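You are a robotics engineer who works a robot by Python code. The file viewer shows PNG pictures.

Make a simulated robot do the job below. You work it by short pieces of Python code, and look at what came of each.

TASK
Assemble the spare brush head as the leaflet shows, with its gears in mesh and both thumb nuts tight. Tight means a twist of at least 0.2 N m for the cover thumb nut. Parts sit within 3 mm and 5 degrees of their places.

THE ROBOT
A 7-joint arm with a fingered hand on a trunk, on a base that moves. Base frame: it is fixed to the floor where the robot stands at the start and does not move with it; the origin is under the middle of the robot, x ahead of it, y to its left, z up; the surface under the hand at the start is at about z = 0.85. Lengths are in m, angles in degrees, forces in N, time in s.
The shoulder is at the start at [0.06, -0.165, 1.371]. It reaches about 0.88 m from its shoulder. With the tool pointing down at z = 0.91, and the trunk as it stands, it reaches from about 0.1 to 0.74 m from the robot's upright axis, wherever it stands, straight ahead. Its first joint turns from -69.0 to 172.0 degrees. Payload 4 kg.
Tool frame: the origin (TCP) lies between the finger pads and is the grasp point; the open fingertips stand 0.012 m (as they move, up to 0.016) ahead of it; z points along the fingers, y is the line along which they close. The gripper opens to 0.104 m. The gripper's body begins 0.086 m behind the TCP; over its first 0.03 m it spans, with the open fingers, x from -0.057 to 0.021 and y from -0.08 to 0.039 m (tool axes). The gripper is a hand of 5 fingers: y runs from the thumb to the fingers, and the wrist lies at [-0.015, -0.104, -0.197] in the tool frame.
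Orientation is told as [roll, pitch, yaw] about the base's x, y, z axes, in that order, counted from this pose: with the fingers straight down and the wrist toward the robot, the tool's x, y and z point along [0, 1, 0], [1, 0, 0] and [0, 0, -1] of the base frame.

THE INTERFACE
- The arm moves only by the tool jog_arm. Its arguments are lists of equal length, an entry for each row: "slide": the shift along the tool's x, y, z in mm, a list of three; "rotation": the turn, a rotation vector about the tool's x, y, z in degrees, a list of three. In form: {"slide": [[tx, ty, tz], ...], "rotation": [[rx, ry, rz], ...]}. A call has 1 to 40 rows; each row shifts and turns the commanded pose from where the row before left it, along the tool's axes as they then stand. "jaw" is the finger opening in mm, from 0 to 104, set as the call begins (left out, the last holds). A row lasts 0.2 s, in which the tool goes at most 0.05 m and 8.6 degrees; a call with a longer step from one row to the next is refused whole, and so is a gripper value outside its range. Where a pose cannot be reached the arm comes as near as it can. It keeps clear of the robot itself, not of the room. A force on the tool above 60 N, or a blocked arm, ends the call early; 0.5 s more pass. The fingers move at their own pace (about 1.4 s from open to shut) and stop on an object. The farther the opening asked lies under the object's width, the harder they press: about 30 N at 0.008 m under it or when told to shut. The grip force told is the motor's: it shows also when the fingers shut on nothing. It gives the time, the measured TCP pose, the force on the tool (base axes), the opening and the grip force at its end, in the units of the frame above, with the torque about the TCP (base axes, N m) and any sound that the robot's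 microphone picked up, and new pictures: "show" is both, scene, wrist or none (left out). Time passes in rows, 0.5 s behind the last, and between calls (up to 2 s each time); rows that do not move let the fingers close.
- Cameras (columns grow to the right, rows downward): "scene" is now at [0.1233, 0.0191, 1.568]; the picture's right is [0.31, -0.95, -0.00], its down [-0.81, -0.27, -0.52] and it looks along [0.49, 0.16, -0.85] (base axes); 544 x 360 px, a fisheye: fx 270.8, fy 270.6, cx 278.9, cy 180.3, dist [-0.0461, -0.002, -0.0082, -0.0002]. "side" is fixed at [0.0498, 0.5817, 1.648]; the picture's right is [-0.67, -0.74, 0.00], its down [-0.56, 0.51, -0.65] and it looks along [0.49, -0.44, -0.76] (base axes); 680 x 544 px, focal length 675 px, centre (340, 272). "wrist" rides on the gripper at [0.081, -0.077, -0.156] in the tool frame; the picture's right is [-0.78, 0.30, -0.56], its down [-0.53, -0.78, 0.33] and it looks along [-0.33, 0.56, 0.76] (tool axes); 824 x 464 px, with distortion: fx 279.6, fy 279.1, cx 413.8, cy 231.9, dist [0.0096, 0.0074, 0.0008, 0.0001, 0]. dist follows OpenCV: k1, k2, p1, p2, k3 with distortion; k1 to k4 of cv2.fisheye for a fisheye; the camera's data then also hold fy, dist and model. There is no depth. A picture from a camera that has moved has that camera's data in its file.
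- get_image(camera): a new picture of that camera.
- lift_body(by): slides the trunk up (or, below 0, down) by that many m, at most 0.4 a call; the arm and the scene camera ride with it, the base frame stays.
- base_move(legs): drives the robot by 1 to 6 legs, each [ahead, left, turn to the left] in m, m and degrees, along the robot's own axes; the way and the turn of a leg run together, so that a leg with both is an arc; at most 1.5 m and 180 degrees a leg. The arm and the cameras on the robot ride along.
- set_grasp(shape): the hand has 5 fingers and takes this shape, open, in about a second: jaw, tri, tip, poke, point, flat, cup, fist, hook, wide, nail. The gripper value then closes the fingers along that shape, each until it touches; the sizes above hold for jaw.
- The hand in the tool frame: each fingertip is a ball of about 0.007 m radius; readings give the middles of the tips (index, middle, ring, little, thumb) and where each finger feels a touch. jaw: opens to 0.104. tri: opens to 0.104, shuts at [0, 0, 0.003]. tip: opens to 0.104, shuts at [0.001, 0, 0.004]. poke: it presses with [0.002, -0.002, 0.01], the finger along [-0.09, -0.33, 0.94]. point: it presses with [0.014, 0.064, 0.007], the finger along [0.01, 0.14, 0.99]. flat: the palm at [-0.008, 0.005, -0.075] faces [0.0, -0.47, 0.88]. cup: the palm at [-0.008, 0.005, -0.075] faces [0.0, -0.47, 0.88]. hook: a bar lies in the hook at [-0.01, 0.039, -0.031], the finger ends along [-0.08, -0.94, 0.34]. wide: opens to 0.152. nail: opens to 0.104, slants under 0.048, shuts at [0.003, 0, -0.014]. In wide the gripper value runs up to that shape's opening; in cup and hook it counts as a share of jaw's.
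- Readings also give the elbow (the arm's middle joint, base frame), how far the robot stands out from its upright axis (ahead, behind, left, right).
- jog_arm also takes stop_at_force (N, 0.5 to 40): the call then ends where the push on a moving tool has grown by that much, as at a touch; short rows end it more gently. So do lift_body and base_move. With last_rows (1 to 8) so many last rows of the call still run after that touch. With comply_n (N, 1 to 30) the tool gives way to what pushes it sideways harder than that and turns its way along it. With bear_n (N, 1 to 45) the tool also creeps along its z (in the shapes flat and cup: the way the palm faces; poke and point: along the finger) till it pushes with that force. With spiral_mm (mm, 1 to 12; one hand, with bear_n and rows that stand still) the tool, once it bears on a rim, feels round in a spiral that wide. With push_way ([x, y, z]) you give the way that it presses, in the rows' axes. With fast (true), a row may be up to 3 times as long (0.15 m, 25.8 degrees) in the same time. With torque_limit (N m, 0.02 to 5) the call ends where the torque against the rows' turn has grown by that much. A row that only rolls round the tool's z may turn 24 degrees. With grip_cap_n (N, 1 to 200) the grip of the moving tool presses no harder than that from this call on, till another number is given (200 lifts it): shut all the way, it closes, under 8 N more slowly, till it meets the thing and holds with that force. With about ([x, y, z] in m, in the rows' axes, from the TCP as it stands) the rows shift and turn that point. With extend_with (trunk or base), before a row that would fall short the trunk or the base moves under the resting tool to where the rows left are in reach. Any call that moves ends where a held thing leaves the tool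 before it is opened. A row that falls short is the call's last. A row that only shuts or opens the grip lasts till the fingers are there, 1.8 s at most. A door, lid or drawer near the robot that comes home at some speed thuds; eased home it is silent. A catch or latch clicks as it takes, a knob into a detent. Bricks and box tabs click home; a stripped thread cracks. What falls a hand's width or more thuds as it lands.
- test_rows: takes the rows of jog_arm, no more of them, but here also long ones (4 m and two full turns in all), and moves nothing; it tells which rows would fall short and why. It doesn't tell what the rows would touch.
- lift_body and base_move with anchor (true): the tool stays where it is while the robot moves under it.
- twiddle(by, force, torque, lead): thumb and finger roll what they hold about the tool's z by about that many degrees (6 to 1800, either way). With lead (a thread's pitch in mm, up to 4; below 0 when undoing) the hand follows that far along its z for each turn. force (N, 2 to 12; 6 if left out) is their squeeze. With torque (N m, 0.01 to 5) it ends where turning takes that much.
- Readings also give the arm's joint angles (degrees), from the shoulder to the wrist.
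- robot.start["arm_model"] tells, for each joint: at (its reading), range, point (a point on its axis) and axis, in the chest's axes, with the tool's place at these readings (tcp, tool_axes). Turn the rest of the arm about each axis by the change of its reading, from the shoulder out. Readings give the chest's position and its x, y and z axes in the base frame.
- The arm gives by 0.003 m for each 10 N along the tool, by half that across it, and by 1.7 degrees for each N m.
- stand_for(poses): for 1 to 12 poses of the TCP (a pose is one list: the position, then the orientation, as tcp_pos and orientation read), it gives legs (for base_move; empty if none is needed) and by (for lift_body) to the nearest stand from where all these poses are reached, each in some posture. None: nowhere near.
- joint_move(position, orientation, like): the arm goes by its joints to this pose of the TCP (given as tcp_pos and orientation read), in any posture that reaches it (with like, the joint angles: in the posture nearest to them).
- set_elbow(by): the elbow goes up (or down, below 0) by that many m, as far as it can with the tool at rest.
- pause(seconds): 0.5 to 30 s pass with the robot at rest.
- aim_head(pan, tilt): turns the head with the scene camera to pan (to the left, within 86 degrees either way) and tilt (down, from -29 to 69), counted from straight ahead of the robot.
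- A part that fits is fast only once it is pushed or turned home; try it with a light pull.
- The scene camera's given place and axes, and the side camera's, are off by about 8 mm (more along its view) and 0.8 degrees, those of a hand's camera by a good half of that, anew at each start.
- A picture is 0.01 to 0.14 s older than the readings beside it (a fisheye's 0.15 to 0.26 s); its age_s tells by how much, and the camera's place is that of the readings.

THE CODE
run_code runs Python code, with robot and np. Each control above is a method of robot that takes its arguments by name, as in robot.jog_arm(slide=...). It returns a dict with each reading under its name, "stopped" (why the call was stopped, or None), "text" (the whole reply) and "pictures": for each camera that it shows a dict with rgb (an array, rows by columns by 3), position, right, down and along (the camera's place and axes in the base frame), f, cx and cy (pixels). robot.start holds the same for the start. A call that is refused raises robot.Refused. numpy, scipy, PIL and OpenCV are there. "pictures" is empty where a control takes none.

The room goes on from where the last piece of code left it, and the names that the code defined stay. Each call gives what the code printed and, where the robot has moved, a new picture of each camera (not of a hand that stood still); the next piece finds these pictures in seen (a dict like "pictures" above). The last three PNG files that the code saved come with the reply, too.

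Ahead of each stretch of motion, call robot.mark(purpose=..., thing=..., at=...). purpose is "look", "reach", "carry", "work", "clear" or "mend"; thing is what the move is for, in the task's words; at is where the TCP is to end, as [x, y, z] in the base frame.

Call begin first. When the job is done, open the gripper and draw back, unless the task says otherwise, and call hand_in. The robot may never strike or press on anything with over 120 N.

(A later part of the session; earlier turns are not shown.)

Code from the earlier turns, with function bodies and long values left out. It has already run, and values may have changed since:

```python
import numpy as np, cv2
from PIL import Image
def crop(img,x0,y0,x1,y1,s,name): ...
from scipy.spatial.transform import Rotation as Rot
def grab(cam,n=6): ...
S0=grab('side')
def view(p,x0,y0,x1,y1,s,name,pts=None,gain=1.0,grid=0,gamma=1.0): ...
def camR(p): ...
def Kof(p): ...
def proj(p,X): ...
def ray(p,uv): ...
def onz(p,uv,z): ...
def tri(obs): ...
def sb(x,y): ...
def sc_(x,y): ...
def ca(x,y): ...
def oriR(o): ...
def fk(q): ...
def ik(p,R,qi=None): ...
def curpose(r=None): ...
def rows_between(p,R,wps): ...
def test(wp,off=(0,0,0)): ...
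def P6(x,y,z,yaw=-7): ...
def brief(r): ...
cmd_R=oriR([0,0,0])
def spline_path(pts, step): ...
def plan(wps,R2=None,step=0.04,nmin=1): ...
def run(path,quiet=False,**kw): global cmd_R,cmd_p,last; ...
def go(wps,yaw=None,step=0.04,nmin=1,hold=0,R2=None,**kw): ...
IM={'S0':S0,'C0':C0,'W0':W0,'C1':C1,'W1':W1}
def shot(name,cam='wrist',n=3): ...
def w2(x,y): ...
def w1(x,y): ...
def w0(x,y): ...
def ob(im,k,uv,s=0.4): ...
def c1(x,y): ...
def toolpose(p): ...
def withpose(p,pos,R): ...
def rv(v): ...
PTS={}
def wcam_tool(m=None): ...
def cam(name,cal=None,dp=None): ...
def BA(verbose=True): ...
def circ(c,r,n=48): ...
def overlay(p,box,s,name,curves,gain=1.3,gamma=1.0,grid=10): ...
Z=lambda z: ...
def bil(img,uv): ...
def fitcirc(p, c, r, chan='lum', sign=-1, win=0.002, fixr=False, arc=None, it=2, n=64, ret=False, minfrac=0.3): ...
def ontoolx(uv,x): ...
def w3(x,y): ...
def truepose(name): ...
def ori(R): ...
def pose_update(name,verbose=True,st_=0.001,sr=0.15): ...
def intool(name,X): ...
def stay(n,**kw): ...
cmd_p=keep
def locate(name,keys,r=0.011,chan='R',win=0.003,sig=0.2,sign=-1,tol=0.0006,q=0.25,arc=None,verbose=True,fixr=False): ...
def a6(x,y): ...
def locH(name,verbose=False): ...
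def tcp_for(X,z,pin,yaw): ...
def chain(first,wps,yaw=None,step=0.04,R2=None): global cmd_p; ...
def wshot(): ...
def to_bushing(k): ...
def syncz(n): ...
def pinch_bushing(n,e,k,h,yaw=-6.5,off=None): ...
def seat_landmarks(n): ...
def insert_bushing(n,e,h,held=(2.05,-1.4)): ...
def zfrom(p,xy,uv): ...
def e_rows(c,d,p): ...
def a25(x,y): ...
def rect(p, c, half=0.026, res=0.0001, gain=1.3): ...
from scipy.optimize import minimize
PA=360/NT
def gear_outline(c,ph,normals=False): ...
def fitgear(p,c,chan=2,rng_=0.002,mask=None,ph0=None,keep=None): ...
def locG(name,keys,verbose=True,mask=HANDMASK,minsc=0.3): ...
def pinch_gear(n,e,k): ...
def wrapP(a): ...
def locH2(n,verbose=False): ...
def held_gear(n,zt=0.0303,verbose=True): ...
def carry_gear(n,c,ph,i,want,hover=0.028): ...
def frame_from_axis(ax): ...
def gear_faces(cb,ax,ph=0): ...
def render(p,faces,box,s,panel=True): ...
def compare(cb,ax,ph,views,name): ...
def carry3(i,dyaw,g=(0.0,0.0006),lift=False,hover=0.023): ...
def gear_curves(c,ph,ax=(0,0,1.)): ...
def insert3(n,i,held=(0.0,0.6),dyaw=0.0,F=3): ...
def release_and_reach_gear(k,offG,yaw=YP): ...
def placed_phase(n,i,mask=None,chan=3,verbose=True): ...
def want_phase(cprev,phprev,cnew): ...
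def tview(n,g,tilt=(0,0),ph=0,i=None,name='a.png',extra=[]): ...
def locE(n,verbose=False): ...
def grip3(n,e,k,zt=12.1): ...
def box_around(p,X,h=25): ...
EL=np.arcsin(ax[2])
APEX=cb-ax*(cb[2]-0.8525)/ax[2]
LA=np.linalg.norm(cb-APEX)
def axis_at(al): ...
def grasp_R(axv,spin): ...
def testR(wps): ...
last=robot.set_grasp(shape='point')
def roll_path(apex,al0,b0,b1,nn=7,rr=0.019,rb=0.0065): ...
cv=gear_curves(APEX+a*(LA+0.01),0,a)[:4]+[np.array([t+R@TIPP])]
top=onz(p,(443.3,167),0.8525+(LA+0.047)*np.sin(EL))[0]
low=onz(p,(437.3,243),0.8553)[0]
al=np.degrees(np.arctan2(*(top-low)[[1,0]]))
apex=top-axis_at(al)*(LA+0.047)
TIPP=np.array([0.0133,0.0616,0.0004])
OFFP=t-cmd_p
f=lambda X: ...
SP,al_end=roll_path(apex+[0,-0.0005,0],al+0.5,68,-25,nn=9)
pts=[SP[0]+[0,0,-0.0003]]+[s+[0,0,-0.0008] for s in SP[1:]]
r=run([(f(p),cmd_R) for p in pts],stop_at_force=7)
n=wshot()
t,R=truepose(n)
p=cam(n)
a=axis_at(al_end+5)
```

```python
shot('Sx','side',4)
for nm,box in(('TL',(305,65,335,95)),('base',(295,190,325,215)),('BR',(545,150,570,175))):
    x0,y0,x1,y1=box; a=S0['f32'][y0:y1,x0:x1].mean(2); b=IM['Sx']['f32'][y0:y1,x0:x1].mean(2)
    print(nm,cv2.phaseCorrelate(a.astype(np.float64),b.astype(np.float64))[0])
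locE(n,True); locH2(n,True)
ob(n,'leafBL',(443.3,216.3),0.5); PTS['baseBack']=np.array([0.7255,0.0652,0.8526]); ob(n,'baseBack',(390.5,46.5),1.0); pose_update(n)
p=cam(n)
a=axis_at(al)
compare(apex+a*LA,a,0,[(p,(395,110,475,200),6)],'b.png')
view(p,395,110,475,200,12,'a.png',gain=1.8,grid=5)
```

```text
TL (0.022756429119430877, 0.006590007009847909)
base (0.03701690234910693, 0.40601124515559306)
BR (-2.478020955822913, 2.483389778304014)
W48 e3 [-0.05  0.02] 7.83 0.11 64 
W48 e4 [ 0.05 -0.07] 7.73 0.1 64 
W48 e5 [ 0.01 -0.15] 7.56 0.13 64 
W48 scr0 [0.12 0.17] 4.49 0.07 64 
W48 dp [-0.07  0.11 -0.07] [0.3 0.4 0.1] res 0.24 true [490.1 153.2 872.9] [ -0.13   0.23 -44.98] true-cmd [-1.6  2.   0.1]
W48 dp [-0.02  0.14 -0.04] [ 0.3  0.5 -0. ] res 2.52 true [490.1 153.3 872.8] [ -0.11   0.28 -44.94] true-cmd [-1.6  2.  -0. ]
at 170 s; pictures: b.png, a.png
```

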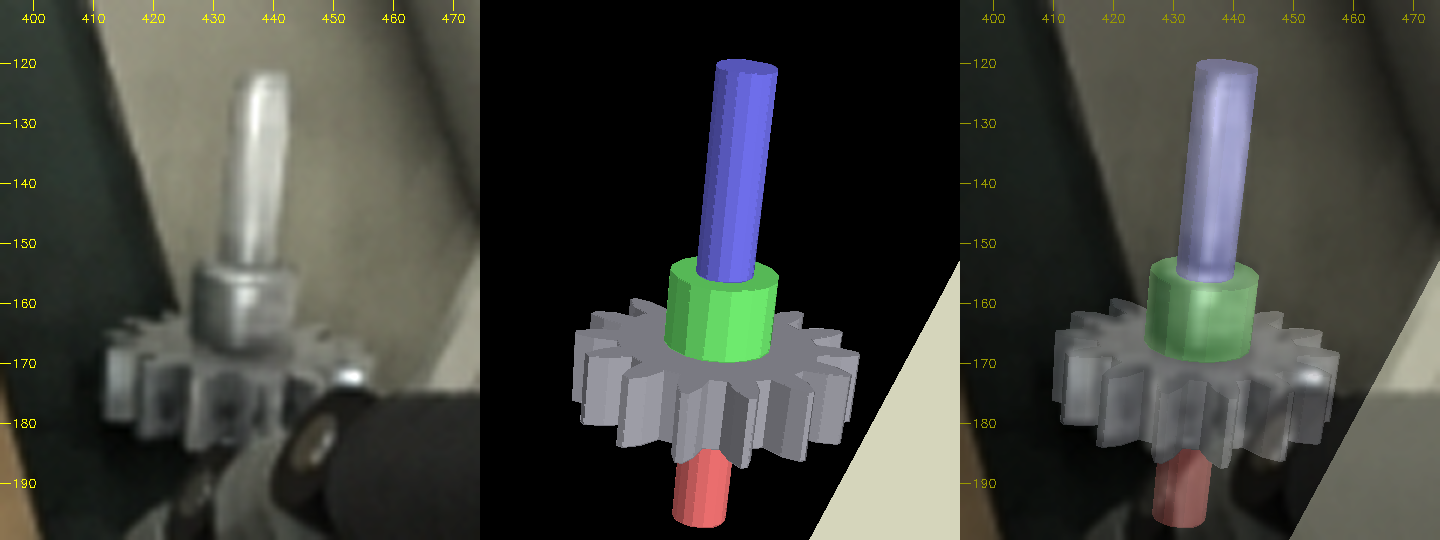

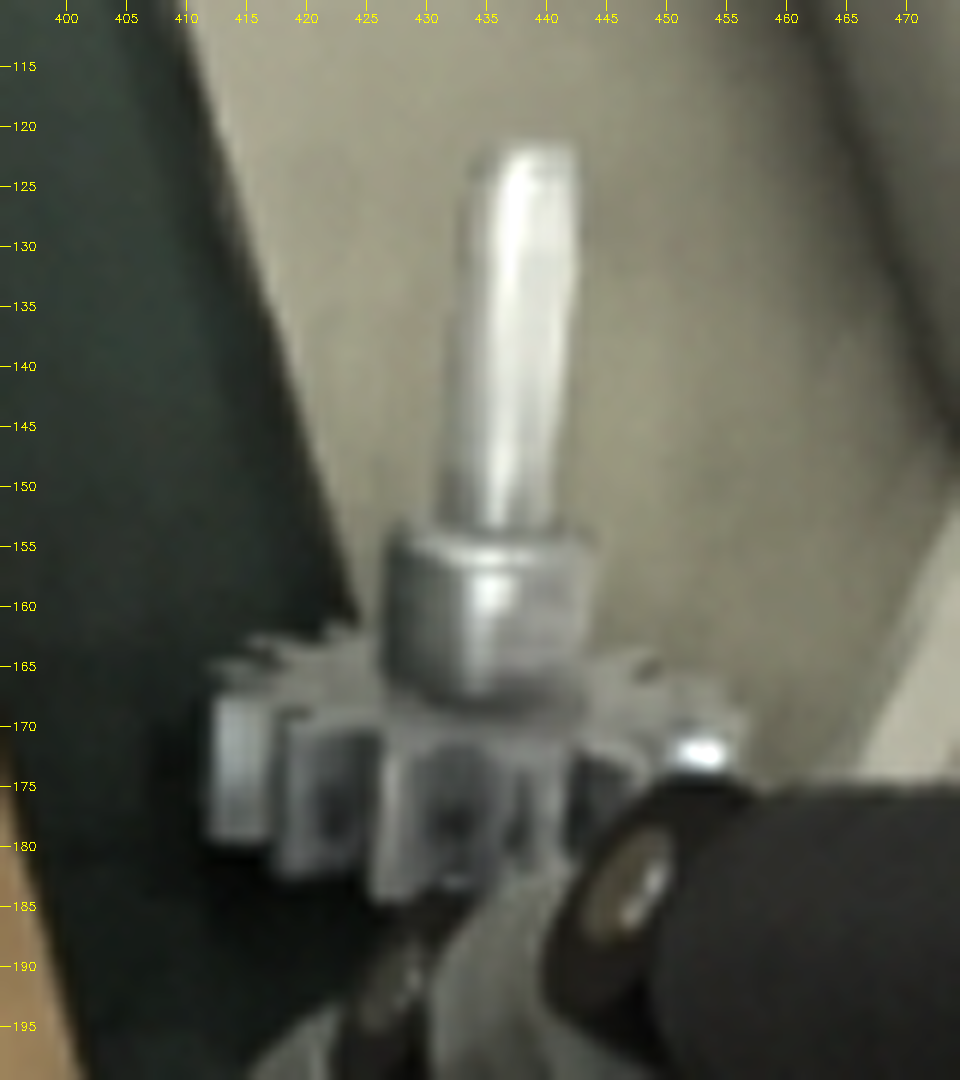

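```python
syncz(n); t,R=truepose(n); OFFP=t-cmd_p
Rq=rv([np.radians(-10),0,0])@oriR([0,0,-45])
f=lambda X:np.array(X)-Rq@TIPP-OFFP
apx=np.array([0.5550,0.0868,0.851]); arc=lambda a,r=0.039,z=0.8865:np.array([apx[0]+r*np.cos(np.radians(a)),apx[1]+r*np.sin(np.radians(a)),z])
print(arc(-7),arc(78))
go([cmd_p+[-0.002,0.003,0.03],f([0.580,0.105,0.918]),f(arc(-5,z=0.912)),f(arc(-7))],R2=Rq,step=0.02)
n=wshot(); locE(n); locH2(n); t,R=truepose(n); print('tip',(t+R@np.array(last['fingertips'][0]))*1000,last.get('touch'))
view(IM[n],370,150,490,270,9,'a.png',gain=1.8,grid=10)
```

```text
[0.5937 0.082  0.8865] [0.5631 0.1249 0.8865]
stopped=None | clock=172.2 | tcp_pos=[0.5395, 0.1155, 0.8815] | orientation=[-7.0, -6.8, -44.6] | wrist_force=[-0.2, -0.6, 0.3] | torque=[-0.05, 0.01, -0.01] | gripper_width=0.0962 | finger_force=0.0
    {"joints allow a turn about the tool's z of": [100.0, -100.0]}
    read-cmd mm [-2.8  1.7  0.5]
W49 dp [ 0.   -0.02 -0.  ] [ 0.6  0.2 -0.6] res 0.06 true [540.1 115.7 880.9] [ -6.98  -6.81 -44.61] true-cmd [-2.2  1.9 -0.1]
tip [593.4402  81.8113 886.7345] None
at 172 s; pictures: scene, wrist, side, a.png
```

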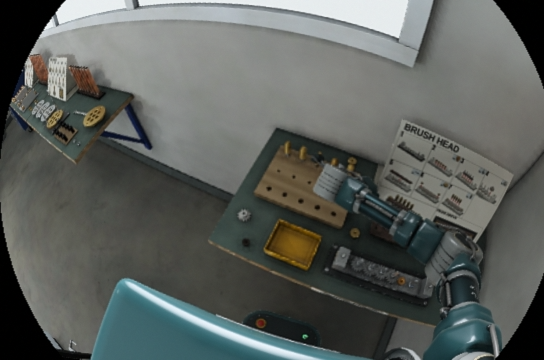

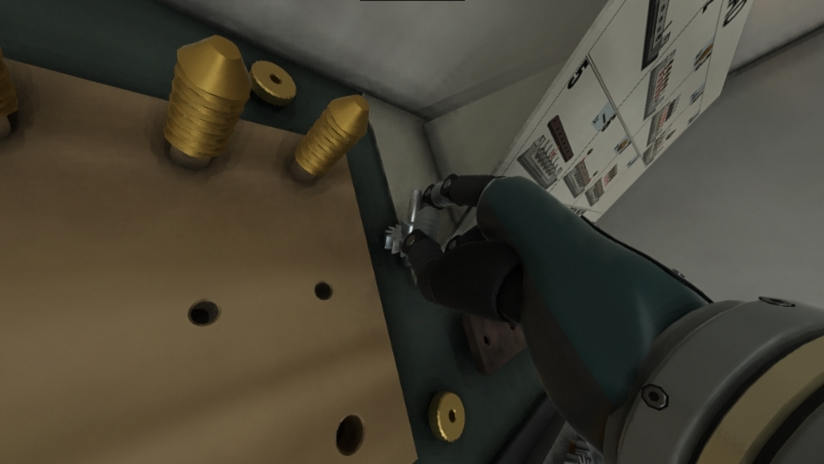

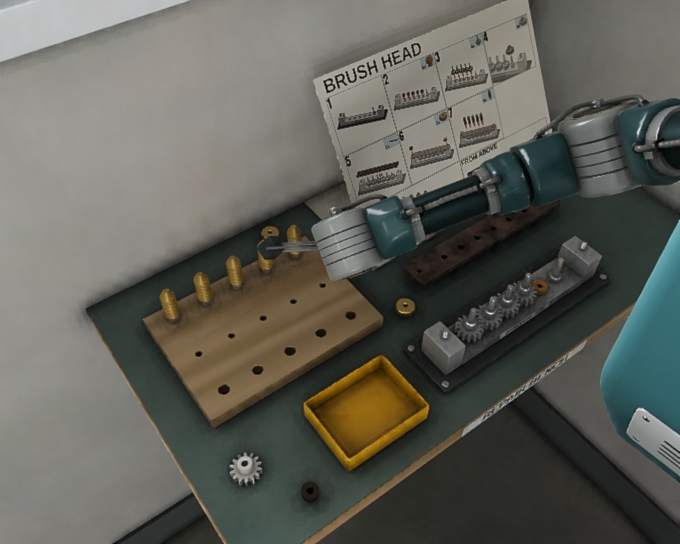

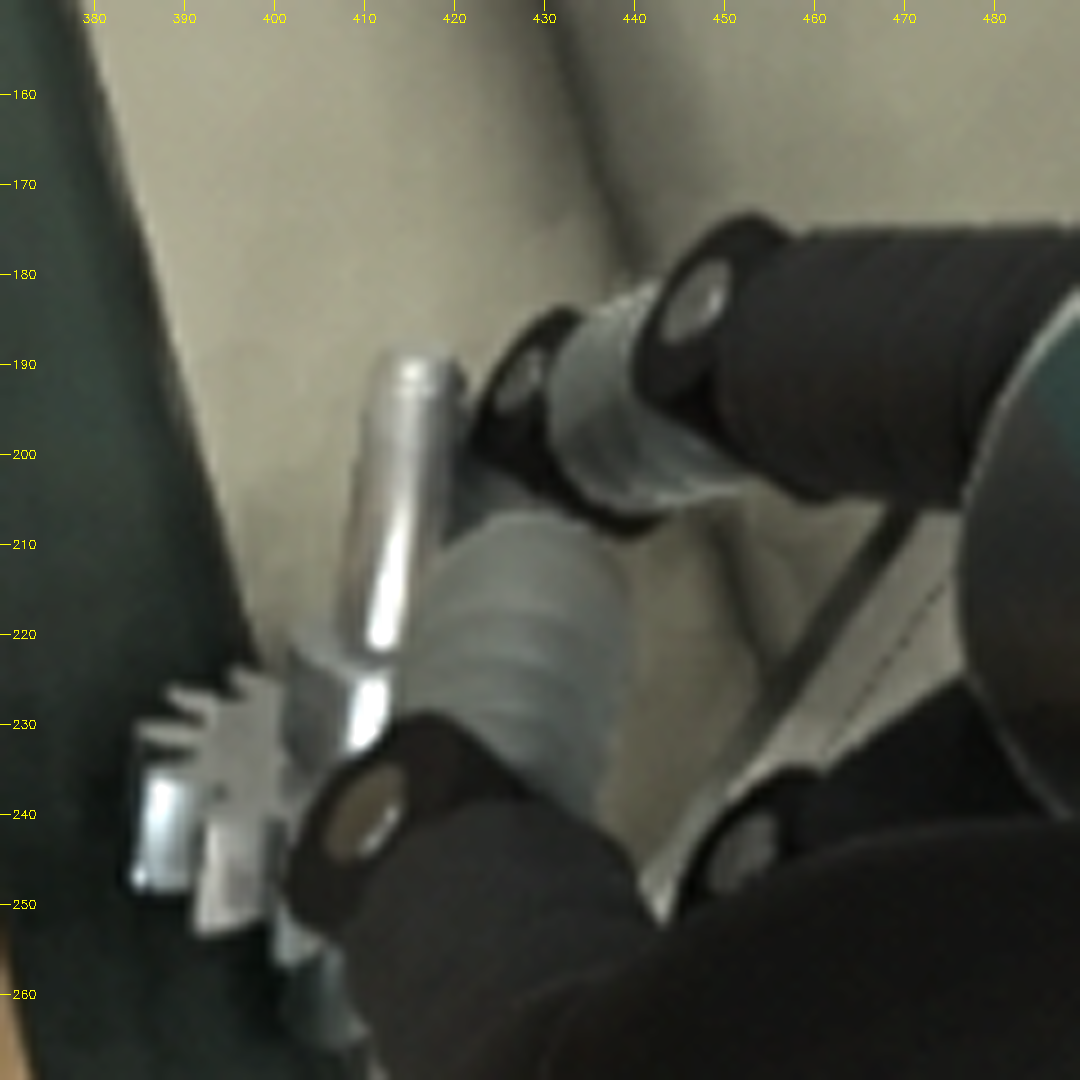

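```python
r=run([(f(arc(a)),cmd_R) for a in np.linspace(0,80,11)],stop_at_force=6); print(r['fingertips'])
n=wshot(); locE(n,True); locH2(n); t,R=truepose(n); print('tip',(t+R@np.array(last['fingertips'][0]))*1000,last.get('touch'))
view(IM[n],370,150,490,270,9,'a.png',gain=1.8,grid=10)
```

```text
stopped=None | clock=175.1 | tcp_pos=[0.5083, 0.1596, 0.8814] | orientation=[-7.0, -6.8, -44.6] | wrist_force=[0.0, -0.4, 0.6] | torque=[0.01, 0.0, 0.0] | gripper_width=0.0962 | finger_force=0.0
    {"joints allow a turn about the tool's z of": [80.0, -110.0]}
    read-cmd mm [-2.1  2.7  0.4]
[[0.0134, 0.062, -0.0001], [-0.0092, -0.0069, -0.0577], [-0.0249, -0.0092, -0.0625], [-0.0369, -0.0104, -0.0666], [0.0172, 0.0308, -0.0266]]
W50 e3 [-0.91  0.73] 7.9 0.12 64 REJ
W50 e4 [-1.03  0.05] 7.84 0.13 64 
W50 dp [-0.   -0.   -0.02] [ 1.  -0.1 -0.1] res 0.04 true [509.3 159.5 881.3] [ -7.    -6.8  -44.62] true-cmd [-1.1  2.6  0.3]
tip [562.5585 125.602  887.1343] None
at 175 s; pictures: scene, wrist, side, a.png
```

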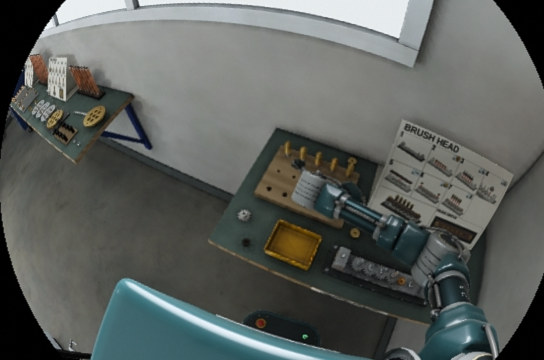

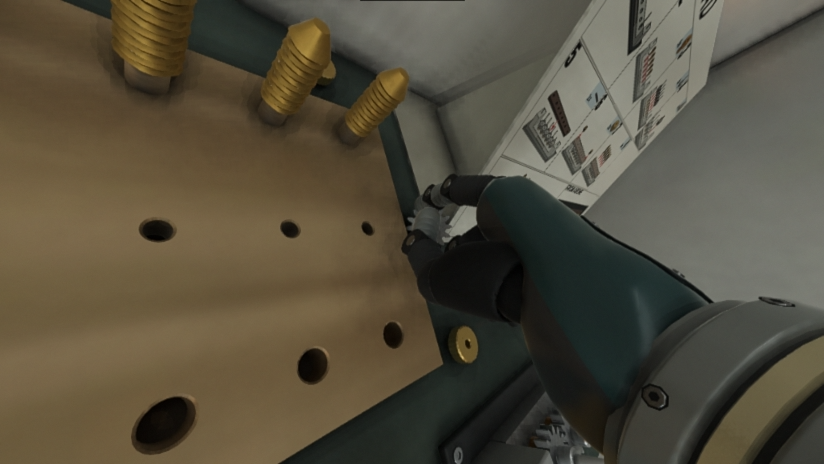

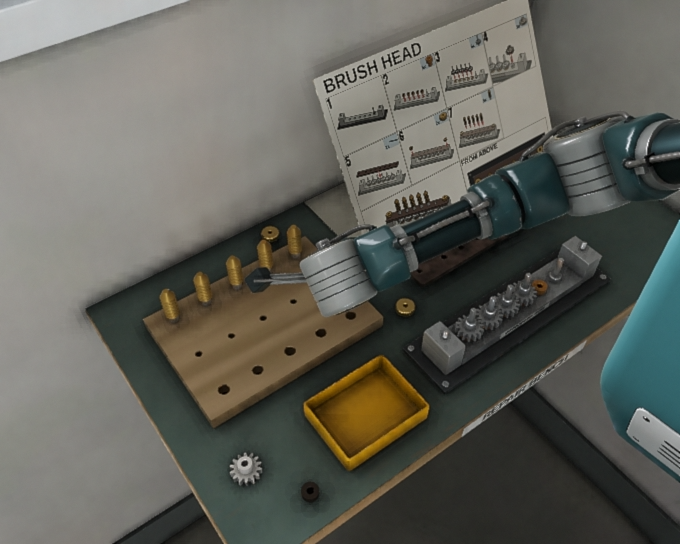

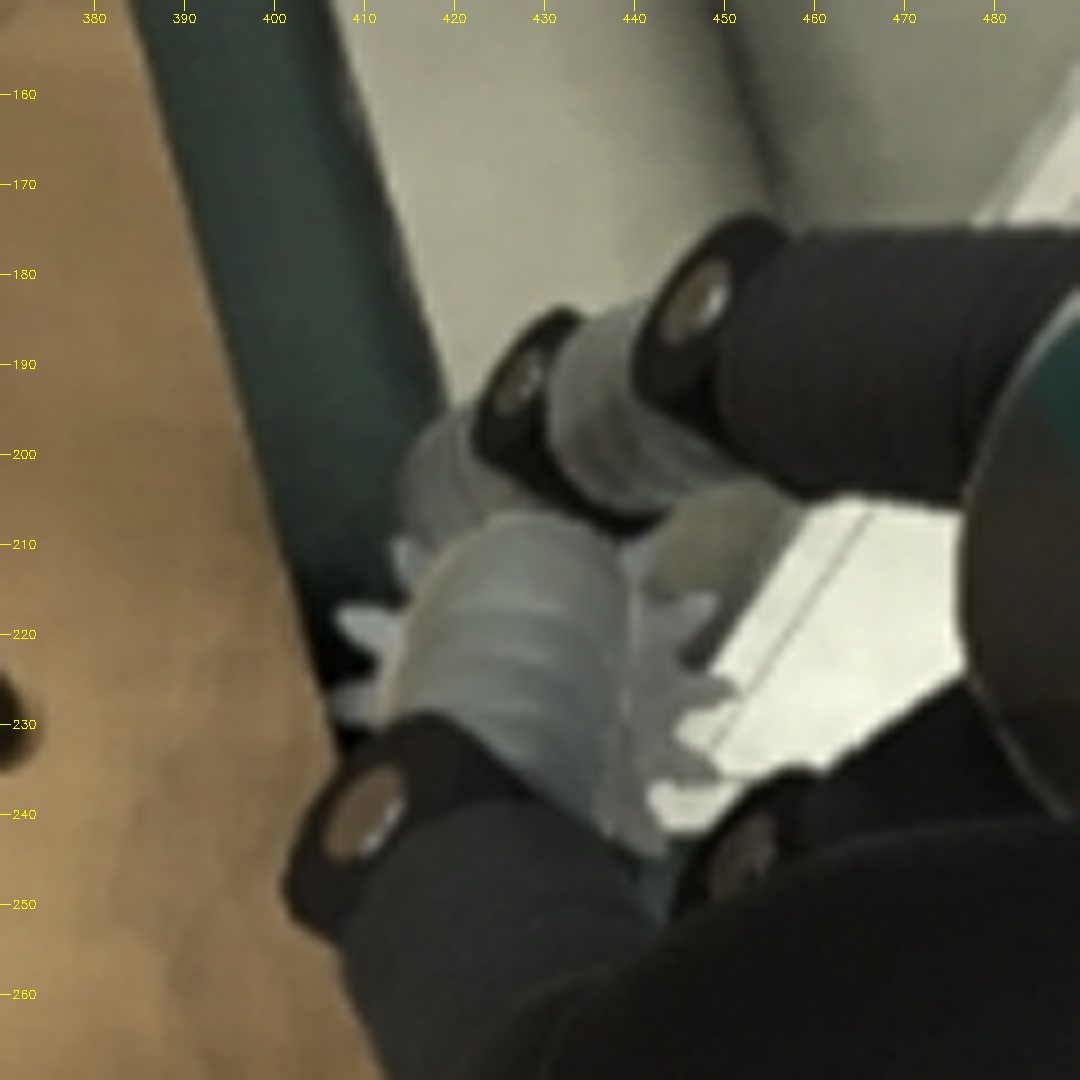

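```python
syncz(n)
EL=np.radians(43.5); a=axis_at(100); Rg=grasp_R(a,0)
first=[(cmd_p+[0,0.003,0.010],cmd_R),(cmd_p+[-0.002,0.008,0.028],cmd_R)]
run(chain(first,[cmd_p+[-0.005,0.012,0.06],[0.500,0.180,0.950]],R2=Rg,step=0.03))
last=robot.set_grasp(shape='tri')
n=wshot(); locE(n,True); locH2(n,True); shot('Sx','side',4)
apx=np.array([0.5545,0.0875,0.851]); LA=0.021
VW=[(cam(k),box_around(cam(k),apx+a*0.035,h),s) for k,h,s in((n,40,6),('Sx',30,8))]
compare(apx+a*LA,a,0,VW,'a.png'); print([v[1] for v in VW])
```

```text
stopped=None | clock=178.1 | tcp_pos=[0.4969, 0.1813, 0.9503] | orientation=[-46.4, -0.1, 10.0] | wrist_force=[0.3, 0.4, 0.1] | torque=[-0.04, -0.02, 0.0] | gripper_width=0.0962 | finger_force=0.0
    {"joints allow a turn about the tool's z of": [20.0, -170.0]}
    read-cmd mm [-3.1  1.3  0.3]
W51 e3 [ 0.97 -1.63] 7.42 0.06 64 
W51 e4 [ 0.67 -2.1 ] 7.38 0.16 64 
W51 e5 [ 0.58 -2.46] 7.27 0.22 64 REJ
W51 scr0 [-0.61 -1.93] 4.51 0.1 64 
W51 nutA [-0.19 -2.47] 14.31 0.18 64 
W51 dp [-0.12  0.06  0.16] [ 0.5  1.2 -1.2] res 0.19 true [497.8 182.  948.8] [-46.3    0.07  10.26] true-cmd [-2.2  2.  -1.2]
[(325, 229, 405, 309), (322, 234, 382, 294)]
at 183 s; pictures: scene, wrist, side, a.png
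```

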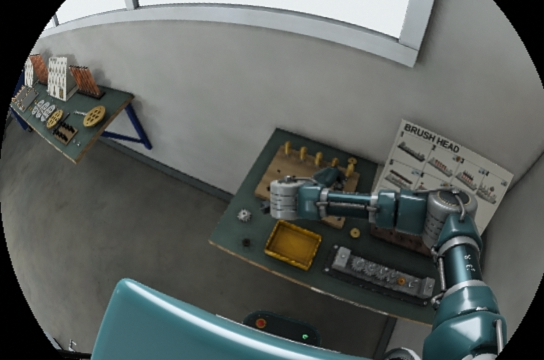

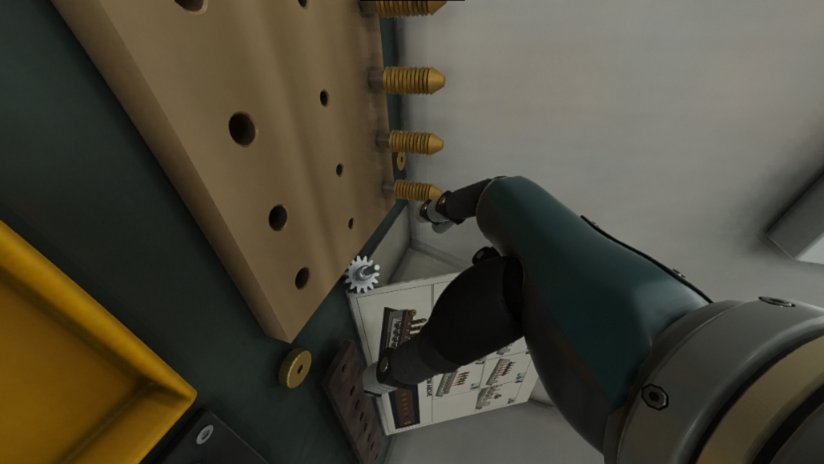

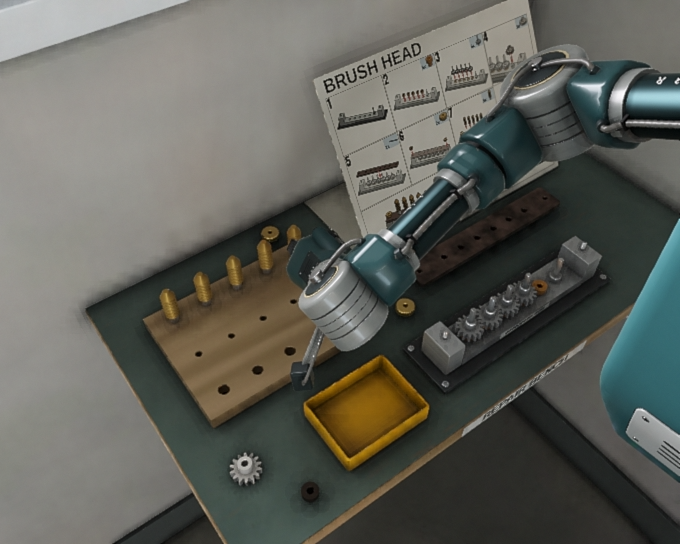

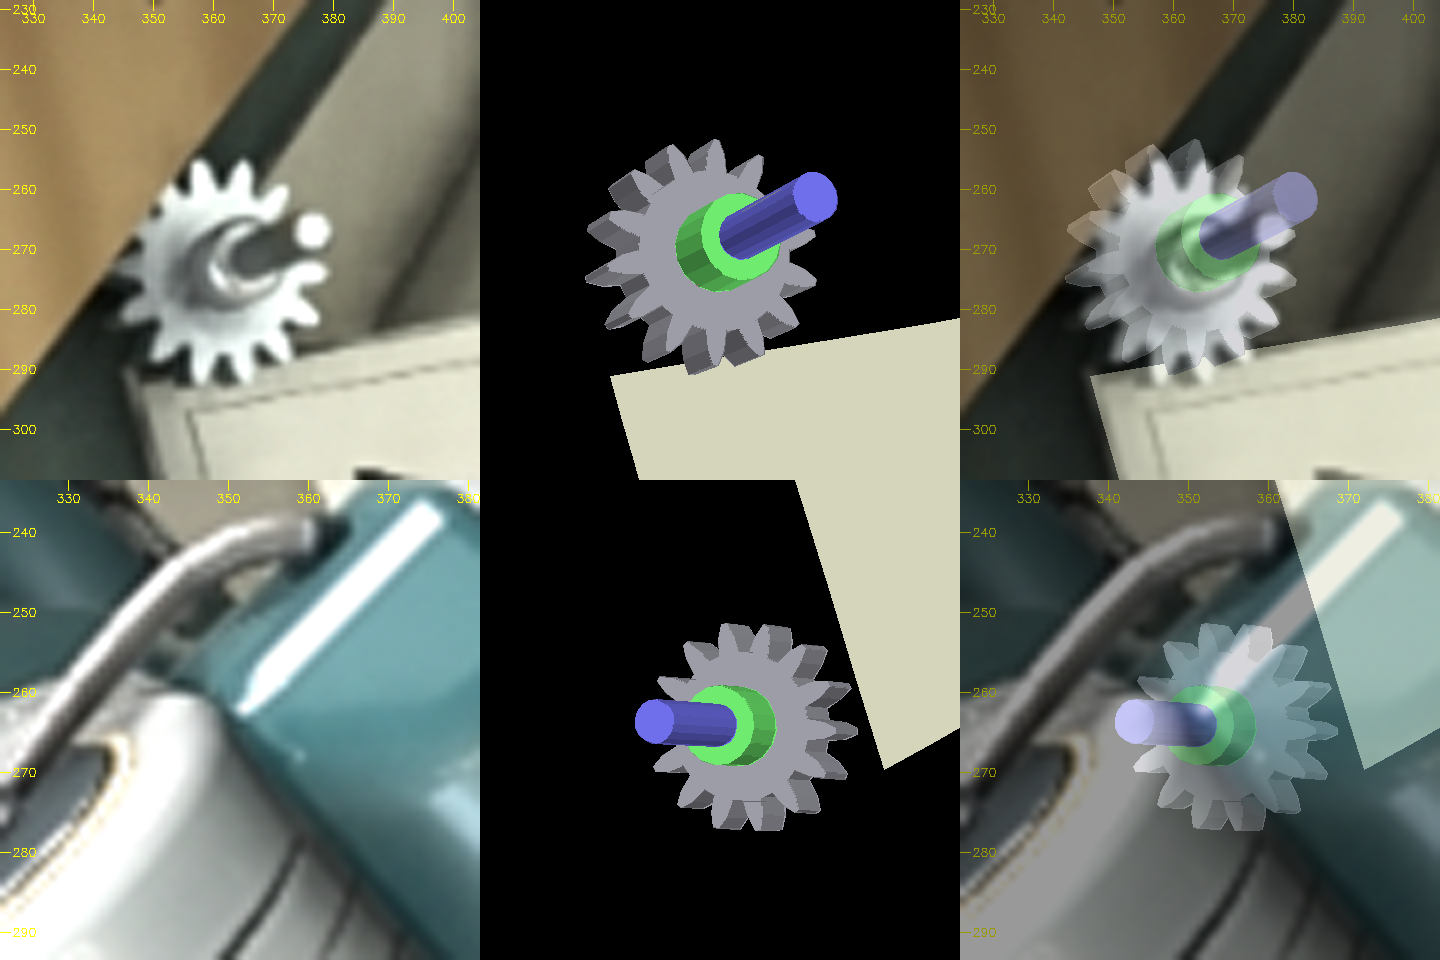

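```python
def edge_score(p,c,axv,ph,mask=None,chan=2):
    if '_g' not in p: p['_g']=np.log(p['f32'][...,chan]+12).astype(np.float32)
    g=p['_g']; X,N=gear_outline(np.zeros(3),ph,True); Fm=frame_from_axis(axv); X=X@Fm.T+c; N=N@Fm.T
    a_=proj(p,X-N*0.0007); b_=proj(p,X+N*0.0007); d=bil(g,a_)-bil(g,b_); w=np.ones(len(d))
    if mask is not None: w*=1-mask[np.clip(a_[:,1].astype(int),0,463),np.clip(a_[:,0].astype(int),0,823)]
    return np.sum(np.tanh(d/0.5)*w)/len(d)
def axv_of(al,el): return np.array([np.cos(np.radians(el))*np.cos(np.radians(al)),np.cos(np.radians(el))*np.sin(np.radians(al)),np.sin(np.radians(el))])
def fit6(views,x0,tops,ground=True,phs=np.arange(0,PA,4)):
    def cost(x):
        c=x[:3]/1000; A=axv_of(x[3],x[4]); s=-60*sum(edge_score(p,c,A,x[5],m) for p,m in views)
        for p,uv in tops: s+=0.5*np.sum(((proj(p,c+A*0.0378)[0]-uv)/0.4)**2)
        if ground: s+=0.5*((c[2]-0.010*A[2]-0.0197*np.cos(np.radians(x[4]))-0.8508)/0.001)**2+0.5*((x[4]-43.5)/2.5)**2
        return s
    best=None
    for ph in phs:
        s=minimize(cost,np.r_[x0[:5],ph],method='Nelder-Mead',options=dict(maxfev=900,xatol=.02,fatol=1e-3,initial_simplex=np.r_[x0[:5],ph]+np.vstack([np.zeros(6),np.diag([1,1,1,2,2,2.])])))
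        if best is None or s.fun<best.fun: best=s
    return best.x,best.fun
p51=cam(n); p50=cam('W50')
M50=np.zeros((464,824),np.uint8); cv2.fillPoly(M50,[np.array([(414,208),(420,190),(470,170),(470,206),(440,210),(439,245),(445,260),(400,260),(403,236),(412,228),(414,216)])],1); M50[:,448:]=1
c0=onz(p51,(361.5,273.5),0.8715)[0]; print(c0)
x,fv=fit6([(p51,None),(p50,M50)],np.r_[c0*1000,106,43],[(p51,np.array([376.4,266.8]))]); print(x,fv)
GC=x[:3]/1000; GA=axv_of(x[3],x[4]); GPH=x[5]
def gcurves(c,A,ph):
    Fm=frame_from_axis(A); T_=lambda X:X@Fm.T+c
    return [T_(gear_outline(np.zeros(3),ph)),T_(circ(Z(.0378),.003,24)),T_(circ(Z(.009),.0075))]
i1=overlay(p51,(335,245,395,305),11,None,gcurves(GC,GA,GPH),gain=1.2); i2=overlay(p50,(400,195,460,255),11,None,gcurves(GC,GA,GPH),gain=1.6)
Image.fromarray(np.hstack([i1,i2])).save('a.png')
```

```text
[0.5465 0.1085 0.8715]
[547.468  107.4404 871.0919 105.6577  42.0405  11.0414] -50.39469685363848
at 183 s; pictures: a.png
```

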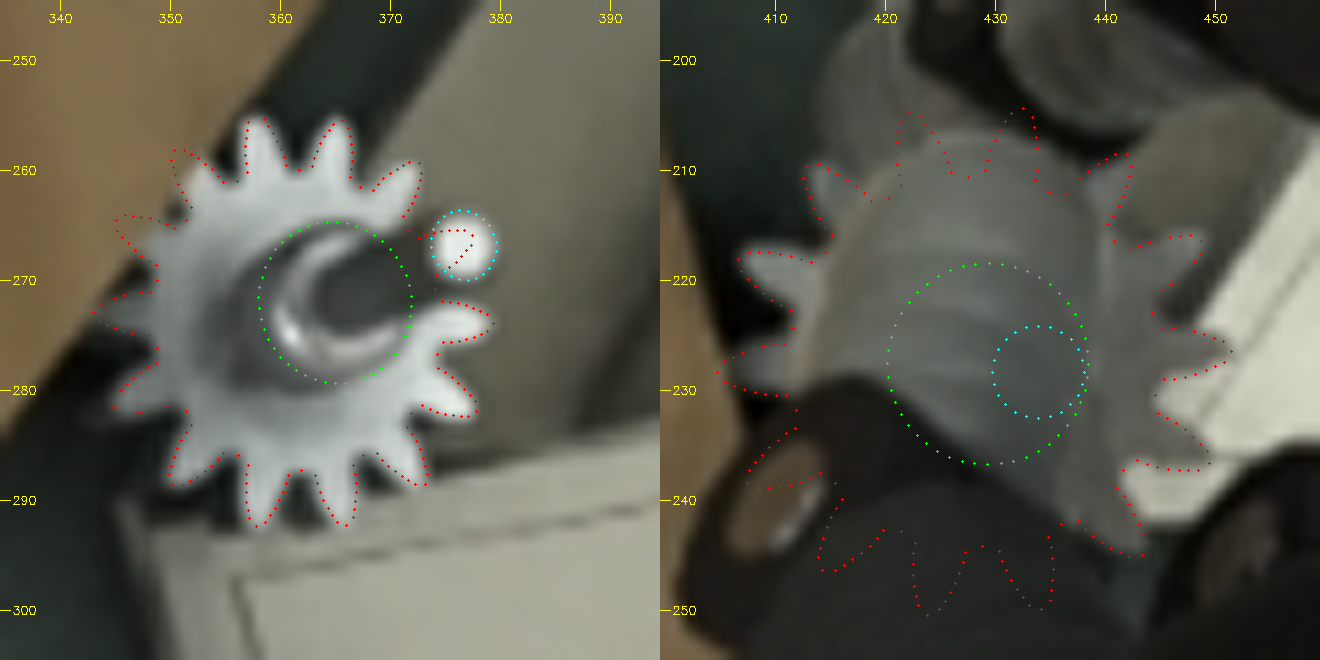

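```python
syncz(n); t,R=truepose(n); OFFP=t-cmd_p; dR=R@cmd_R.T; print(OFFP,Rot.from_matrix(dR).as_rotvec(degrees=True))
Rg=grasp_R(GA,15); Rc=dR.T@Rg
def gp(d): return GC+GA*d-Rg@np.array([-0.0002,0.0009,0])-OFFP
print(testR([(gp(0.055),Rc),(gp(0.012),Rc)]))
go([gp(0.075)+[-0.01,0,0.003],gp(0.052)],R2=Rc,jaw=23,step=0.015,nmin=6)
n=wshot(); locE(n,True); locH2(n,True); p52=cam(n)
overlay(p52,(340,250,430,340),11,'a.png',gcurves(GC,GA,GPH),gain=1.5)
print(intool(n,GC),intool(n,GC+GA*0.0378),last['fingertips'])
```

```text
[-0.0022  0.002   0.    ] [0.1793 0.1079 0.2644]
every row is in reach
stopped=None | clock=187.2 | tcp_pos=[0.5367, 0.1451, 0.9046] | orientation=[-47.1, -11.2, 5.2] | wrist_force=[0.2, -0.7, -0.4] | torque=[-0.03, 0.0, 0.02] | gripper_width=0.0246 | finger_force=0.1
    {"joints allow a turn about the tool's z of": [70.0, -160.0]}
    read-cmd mm [-1.6  2.4 -1. ]
W52 e3 [0.26 0.29] 7.27 0.03 64 
W52 e4 [0.26 0.78] 7.19 0.07 62 
W52 e5 [ 0.61 -0.26] 8.02 0.15 46 REJ
W52 dp [0.   0.02 0.03] [-0.7 -0.1  0.6] res 0.06 true [536.  145.  905.2] [-47.1  -11.18   5.23] true-cmd [-2.3  2.3 -0.4]
[-0.5783  1.1971 51.9702] [-0.694   1.1217 14.1704] [[0.0084, 0.0178, 0.0048], [-0.0093, 0.0192, 0.0041], [-0.026, -0.0069, -0.0563], [-0.0359, -0.0083, -0.0622], [0.0003, -0.0178, 0.0031]]
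at 187 s; pictures: scene, wrist, side, a.png
```

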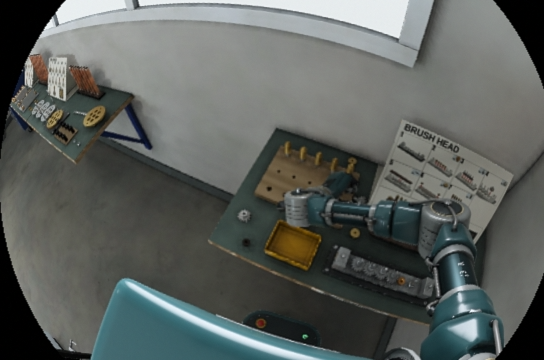

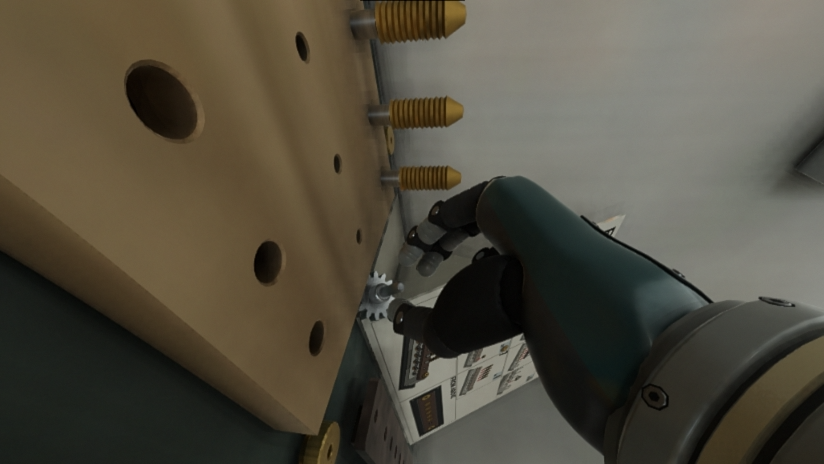

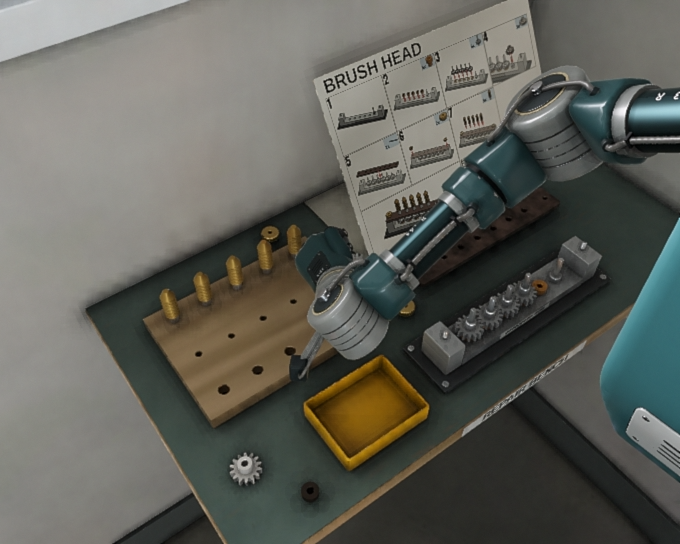

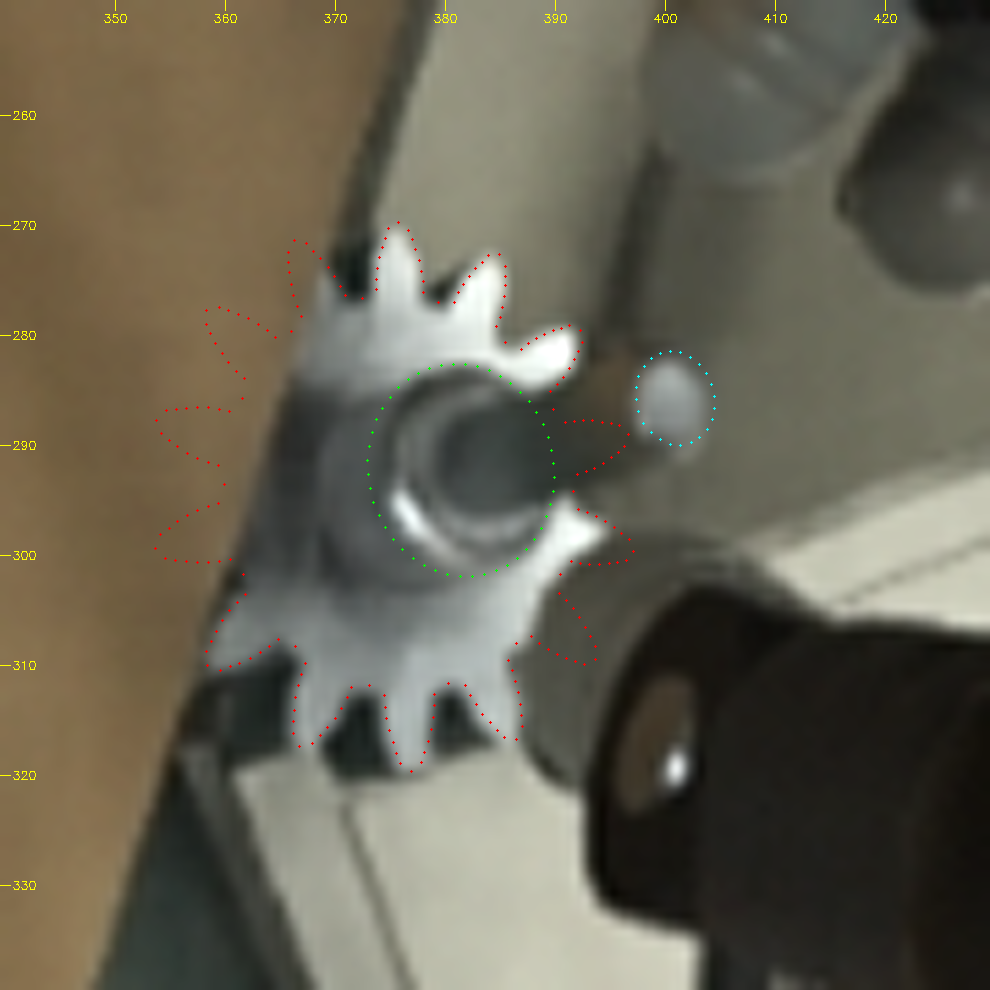

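```python
t,R=truepose(n); p0=cmd_p.copy()
path=[(p0+R@np.array([-0.0004,0.0003,z/1000]),cmd_R) for z in (5,11,18,25,31,36,39.5)]
r=run(path,stop_at_force=4)
n=wshot(); locE(n); locH2(n); print(intool(n,GC))
overlay(cam(n),(355,240,450,325),11,'a.png',gcurves(GC,GA,GPH),gain=2.2)
```

```text
stopped=None | clock=189.2 | tcp_pos=[0.5433, 0.1153, 0.8805] | orientation=[-47.1, -11.1, 5.2] | wrist_force=[-0.1, 0.1, -0.1] | torque=[0.03, -0.03, 0.01] | gripper_width=0.0239 | finger_force=0.0
    {"joints allow a turn about the tool's z of": [70.0, -150.0]}
    read-cmd mm [-3.1  1.2  0.9]
W53 dp [-0.02 -0.01 -0.03] [ 0.2  0.8 -0.6] res 0.02 true [543.5 116.1 879.9] [-47.12 -11.11   5.18] true-cmd [-2.9  2.1  0.3]
[ 0.6347  1.3727 12.9016]
at 189 s; pictures: scene, wrist, side, a.png
```

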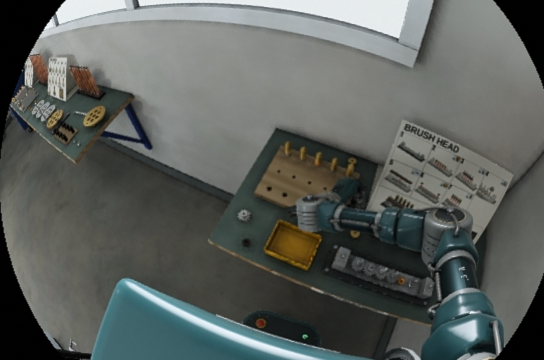

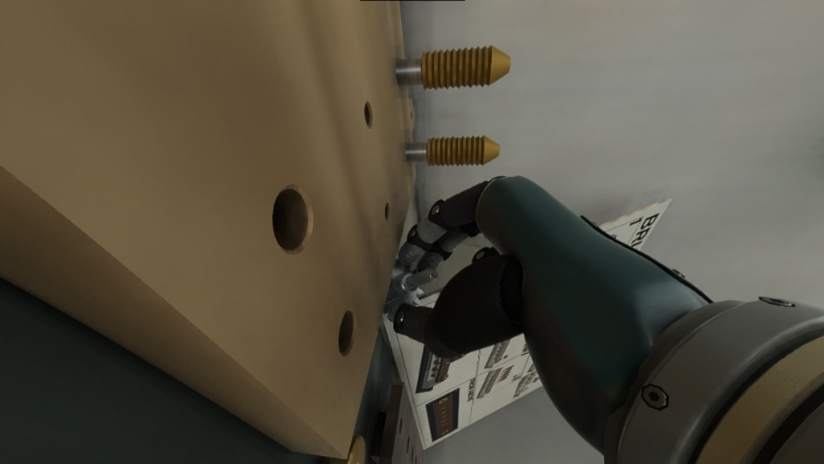

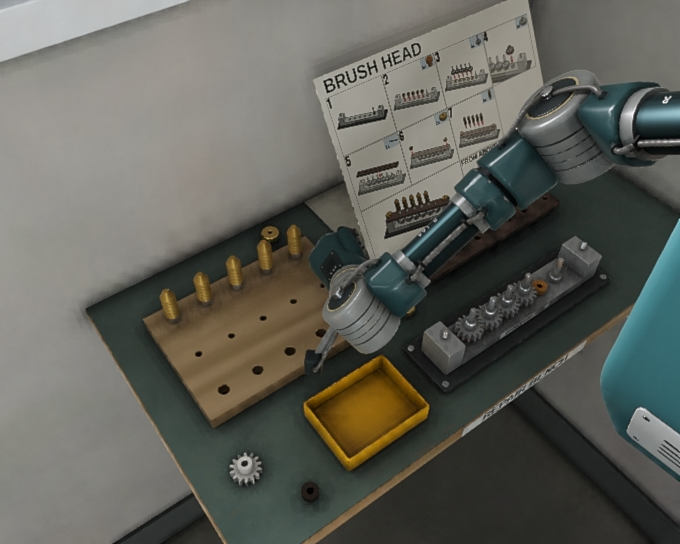

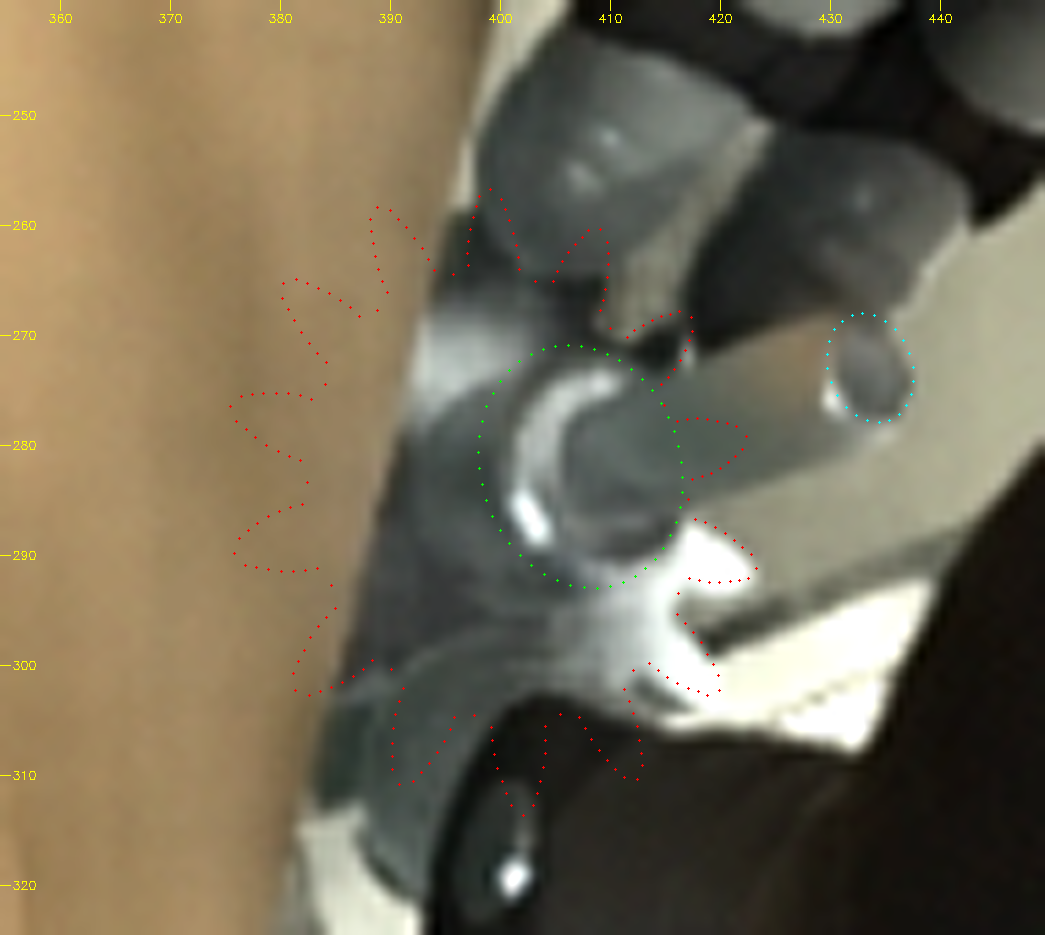

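```python
t,R=truepose(n); p=cmd_p+R@np.array([0.0007,0.0004,0.0007])
tooth_tool=R.T@(frame_from_axis(GA)@np.array([np.cos(np.radians(GPH)),np.sin(np.radians(GPH)),0]))
r=run([(p,cmd_R)]*3,jaw=0,grip_cap_n=8); tc=r.get('touch'); assert tc and tc[0] and tc[1] and tc[4]
r=run([(cmd_p+np.array([-0.1,0.33,0.94])*d,cmd_R) for d in (0.004,0.011,0.022,0.035)]); print(r['fingertips'])
n=wshot(); locE(n); locH2(n); t,R=truepose(n)
def tool_curves(g,tooth,tilt=(0,0)):
    c=np.array(g)/1000; A=np.array([tilt[0]/37,tilt[1]/37,-1.]); A/=np.linalg.norm(A); e1=tooth-A*(tooth@A); e1/=np.linalg.norm(e1); Fm=np.c_[e1,np.cross(A,e1),A]
    T_=lambda X:X@Fm.T+c
    return [T_(gear_outline(np.zeros(3),0)),T_(circ(Z(.0378),.003,24)),T_(circ(Z(.009),.0075)),T_(gear_outline(Z(-.0095),0))]
overlay(withpose(IM[n],*wcam_tool()),(355,240,450,325),13,'a.png',tool_curves((-0.1,1.0,12.2),tooth_tool),gain=2.2)
```

```text
stopped=None | clock=190.4 | tcp_pos=[0.5444, 0.1165, 0.8787] | orientation=[-47.1, -11.1, 5.2] | wrist_force=[0.1, 0.0, 0.9] | torque=[0.02, -0.02, -0.05] | gripper_width=0.0094 | finger_force=5.1
    {'mean force': [0.31, 0.25, 0.38], 'touch': [[0.0041, 0.0055, 0.0045], [-0.0059, 0.0054, 0.0039], None, None, [0.0, -0.008, 0.0032]], "joints allow a turn about the tool's z of": [70.0, -150.0]}
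    read-cmd mm [-2.6  2.4  0. ]
stopped=None | clock=191.7 | tcp_pos=[0.5406, 0.127, 0.9132] | orientation=[-47.0, -11.1, 5.2] | wrist_force=[0.4, 0.0, -1.0] | torque=[0.03, 0.0, 0.0] | gripper_width=0.0079 | finger_force=7.8
    {'touch': [[0.0049, 0.0059, 0.0033], [-0.0067, 0.0056, 0.0032], None, None, [-0.0005, -0.0078, 0.0034]], "joints allow a turn about the tool's z of": [80.0, -160.0]}
    read-cmd mm [-2.9  1.4  1.6]
[[0.0086, 0.0093, 0.0042], [-0.0092, 0.0094, 0.0042], [-0.0254, -0.0057, -0.0651], [-0.037, -0.0061, -0.0705], [0.0009, -0.0117, 0.0034]]
W54 dp [-0.01 -0.02 -0.01] [-0.1  0.7 -1.1] res 0.04 true [540.5 127.7 912.1] [-47.01 -11.12   5.19] true-cmd [-3.   2.1  0.5]
at 192 s; pictures: scene, wrist, side, a.png
```

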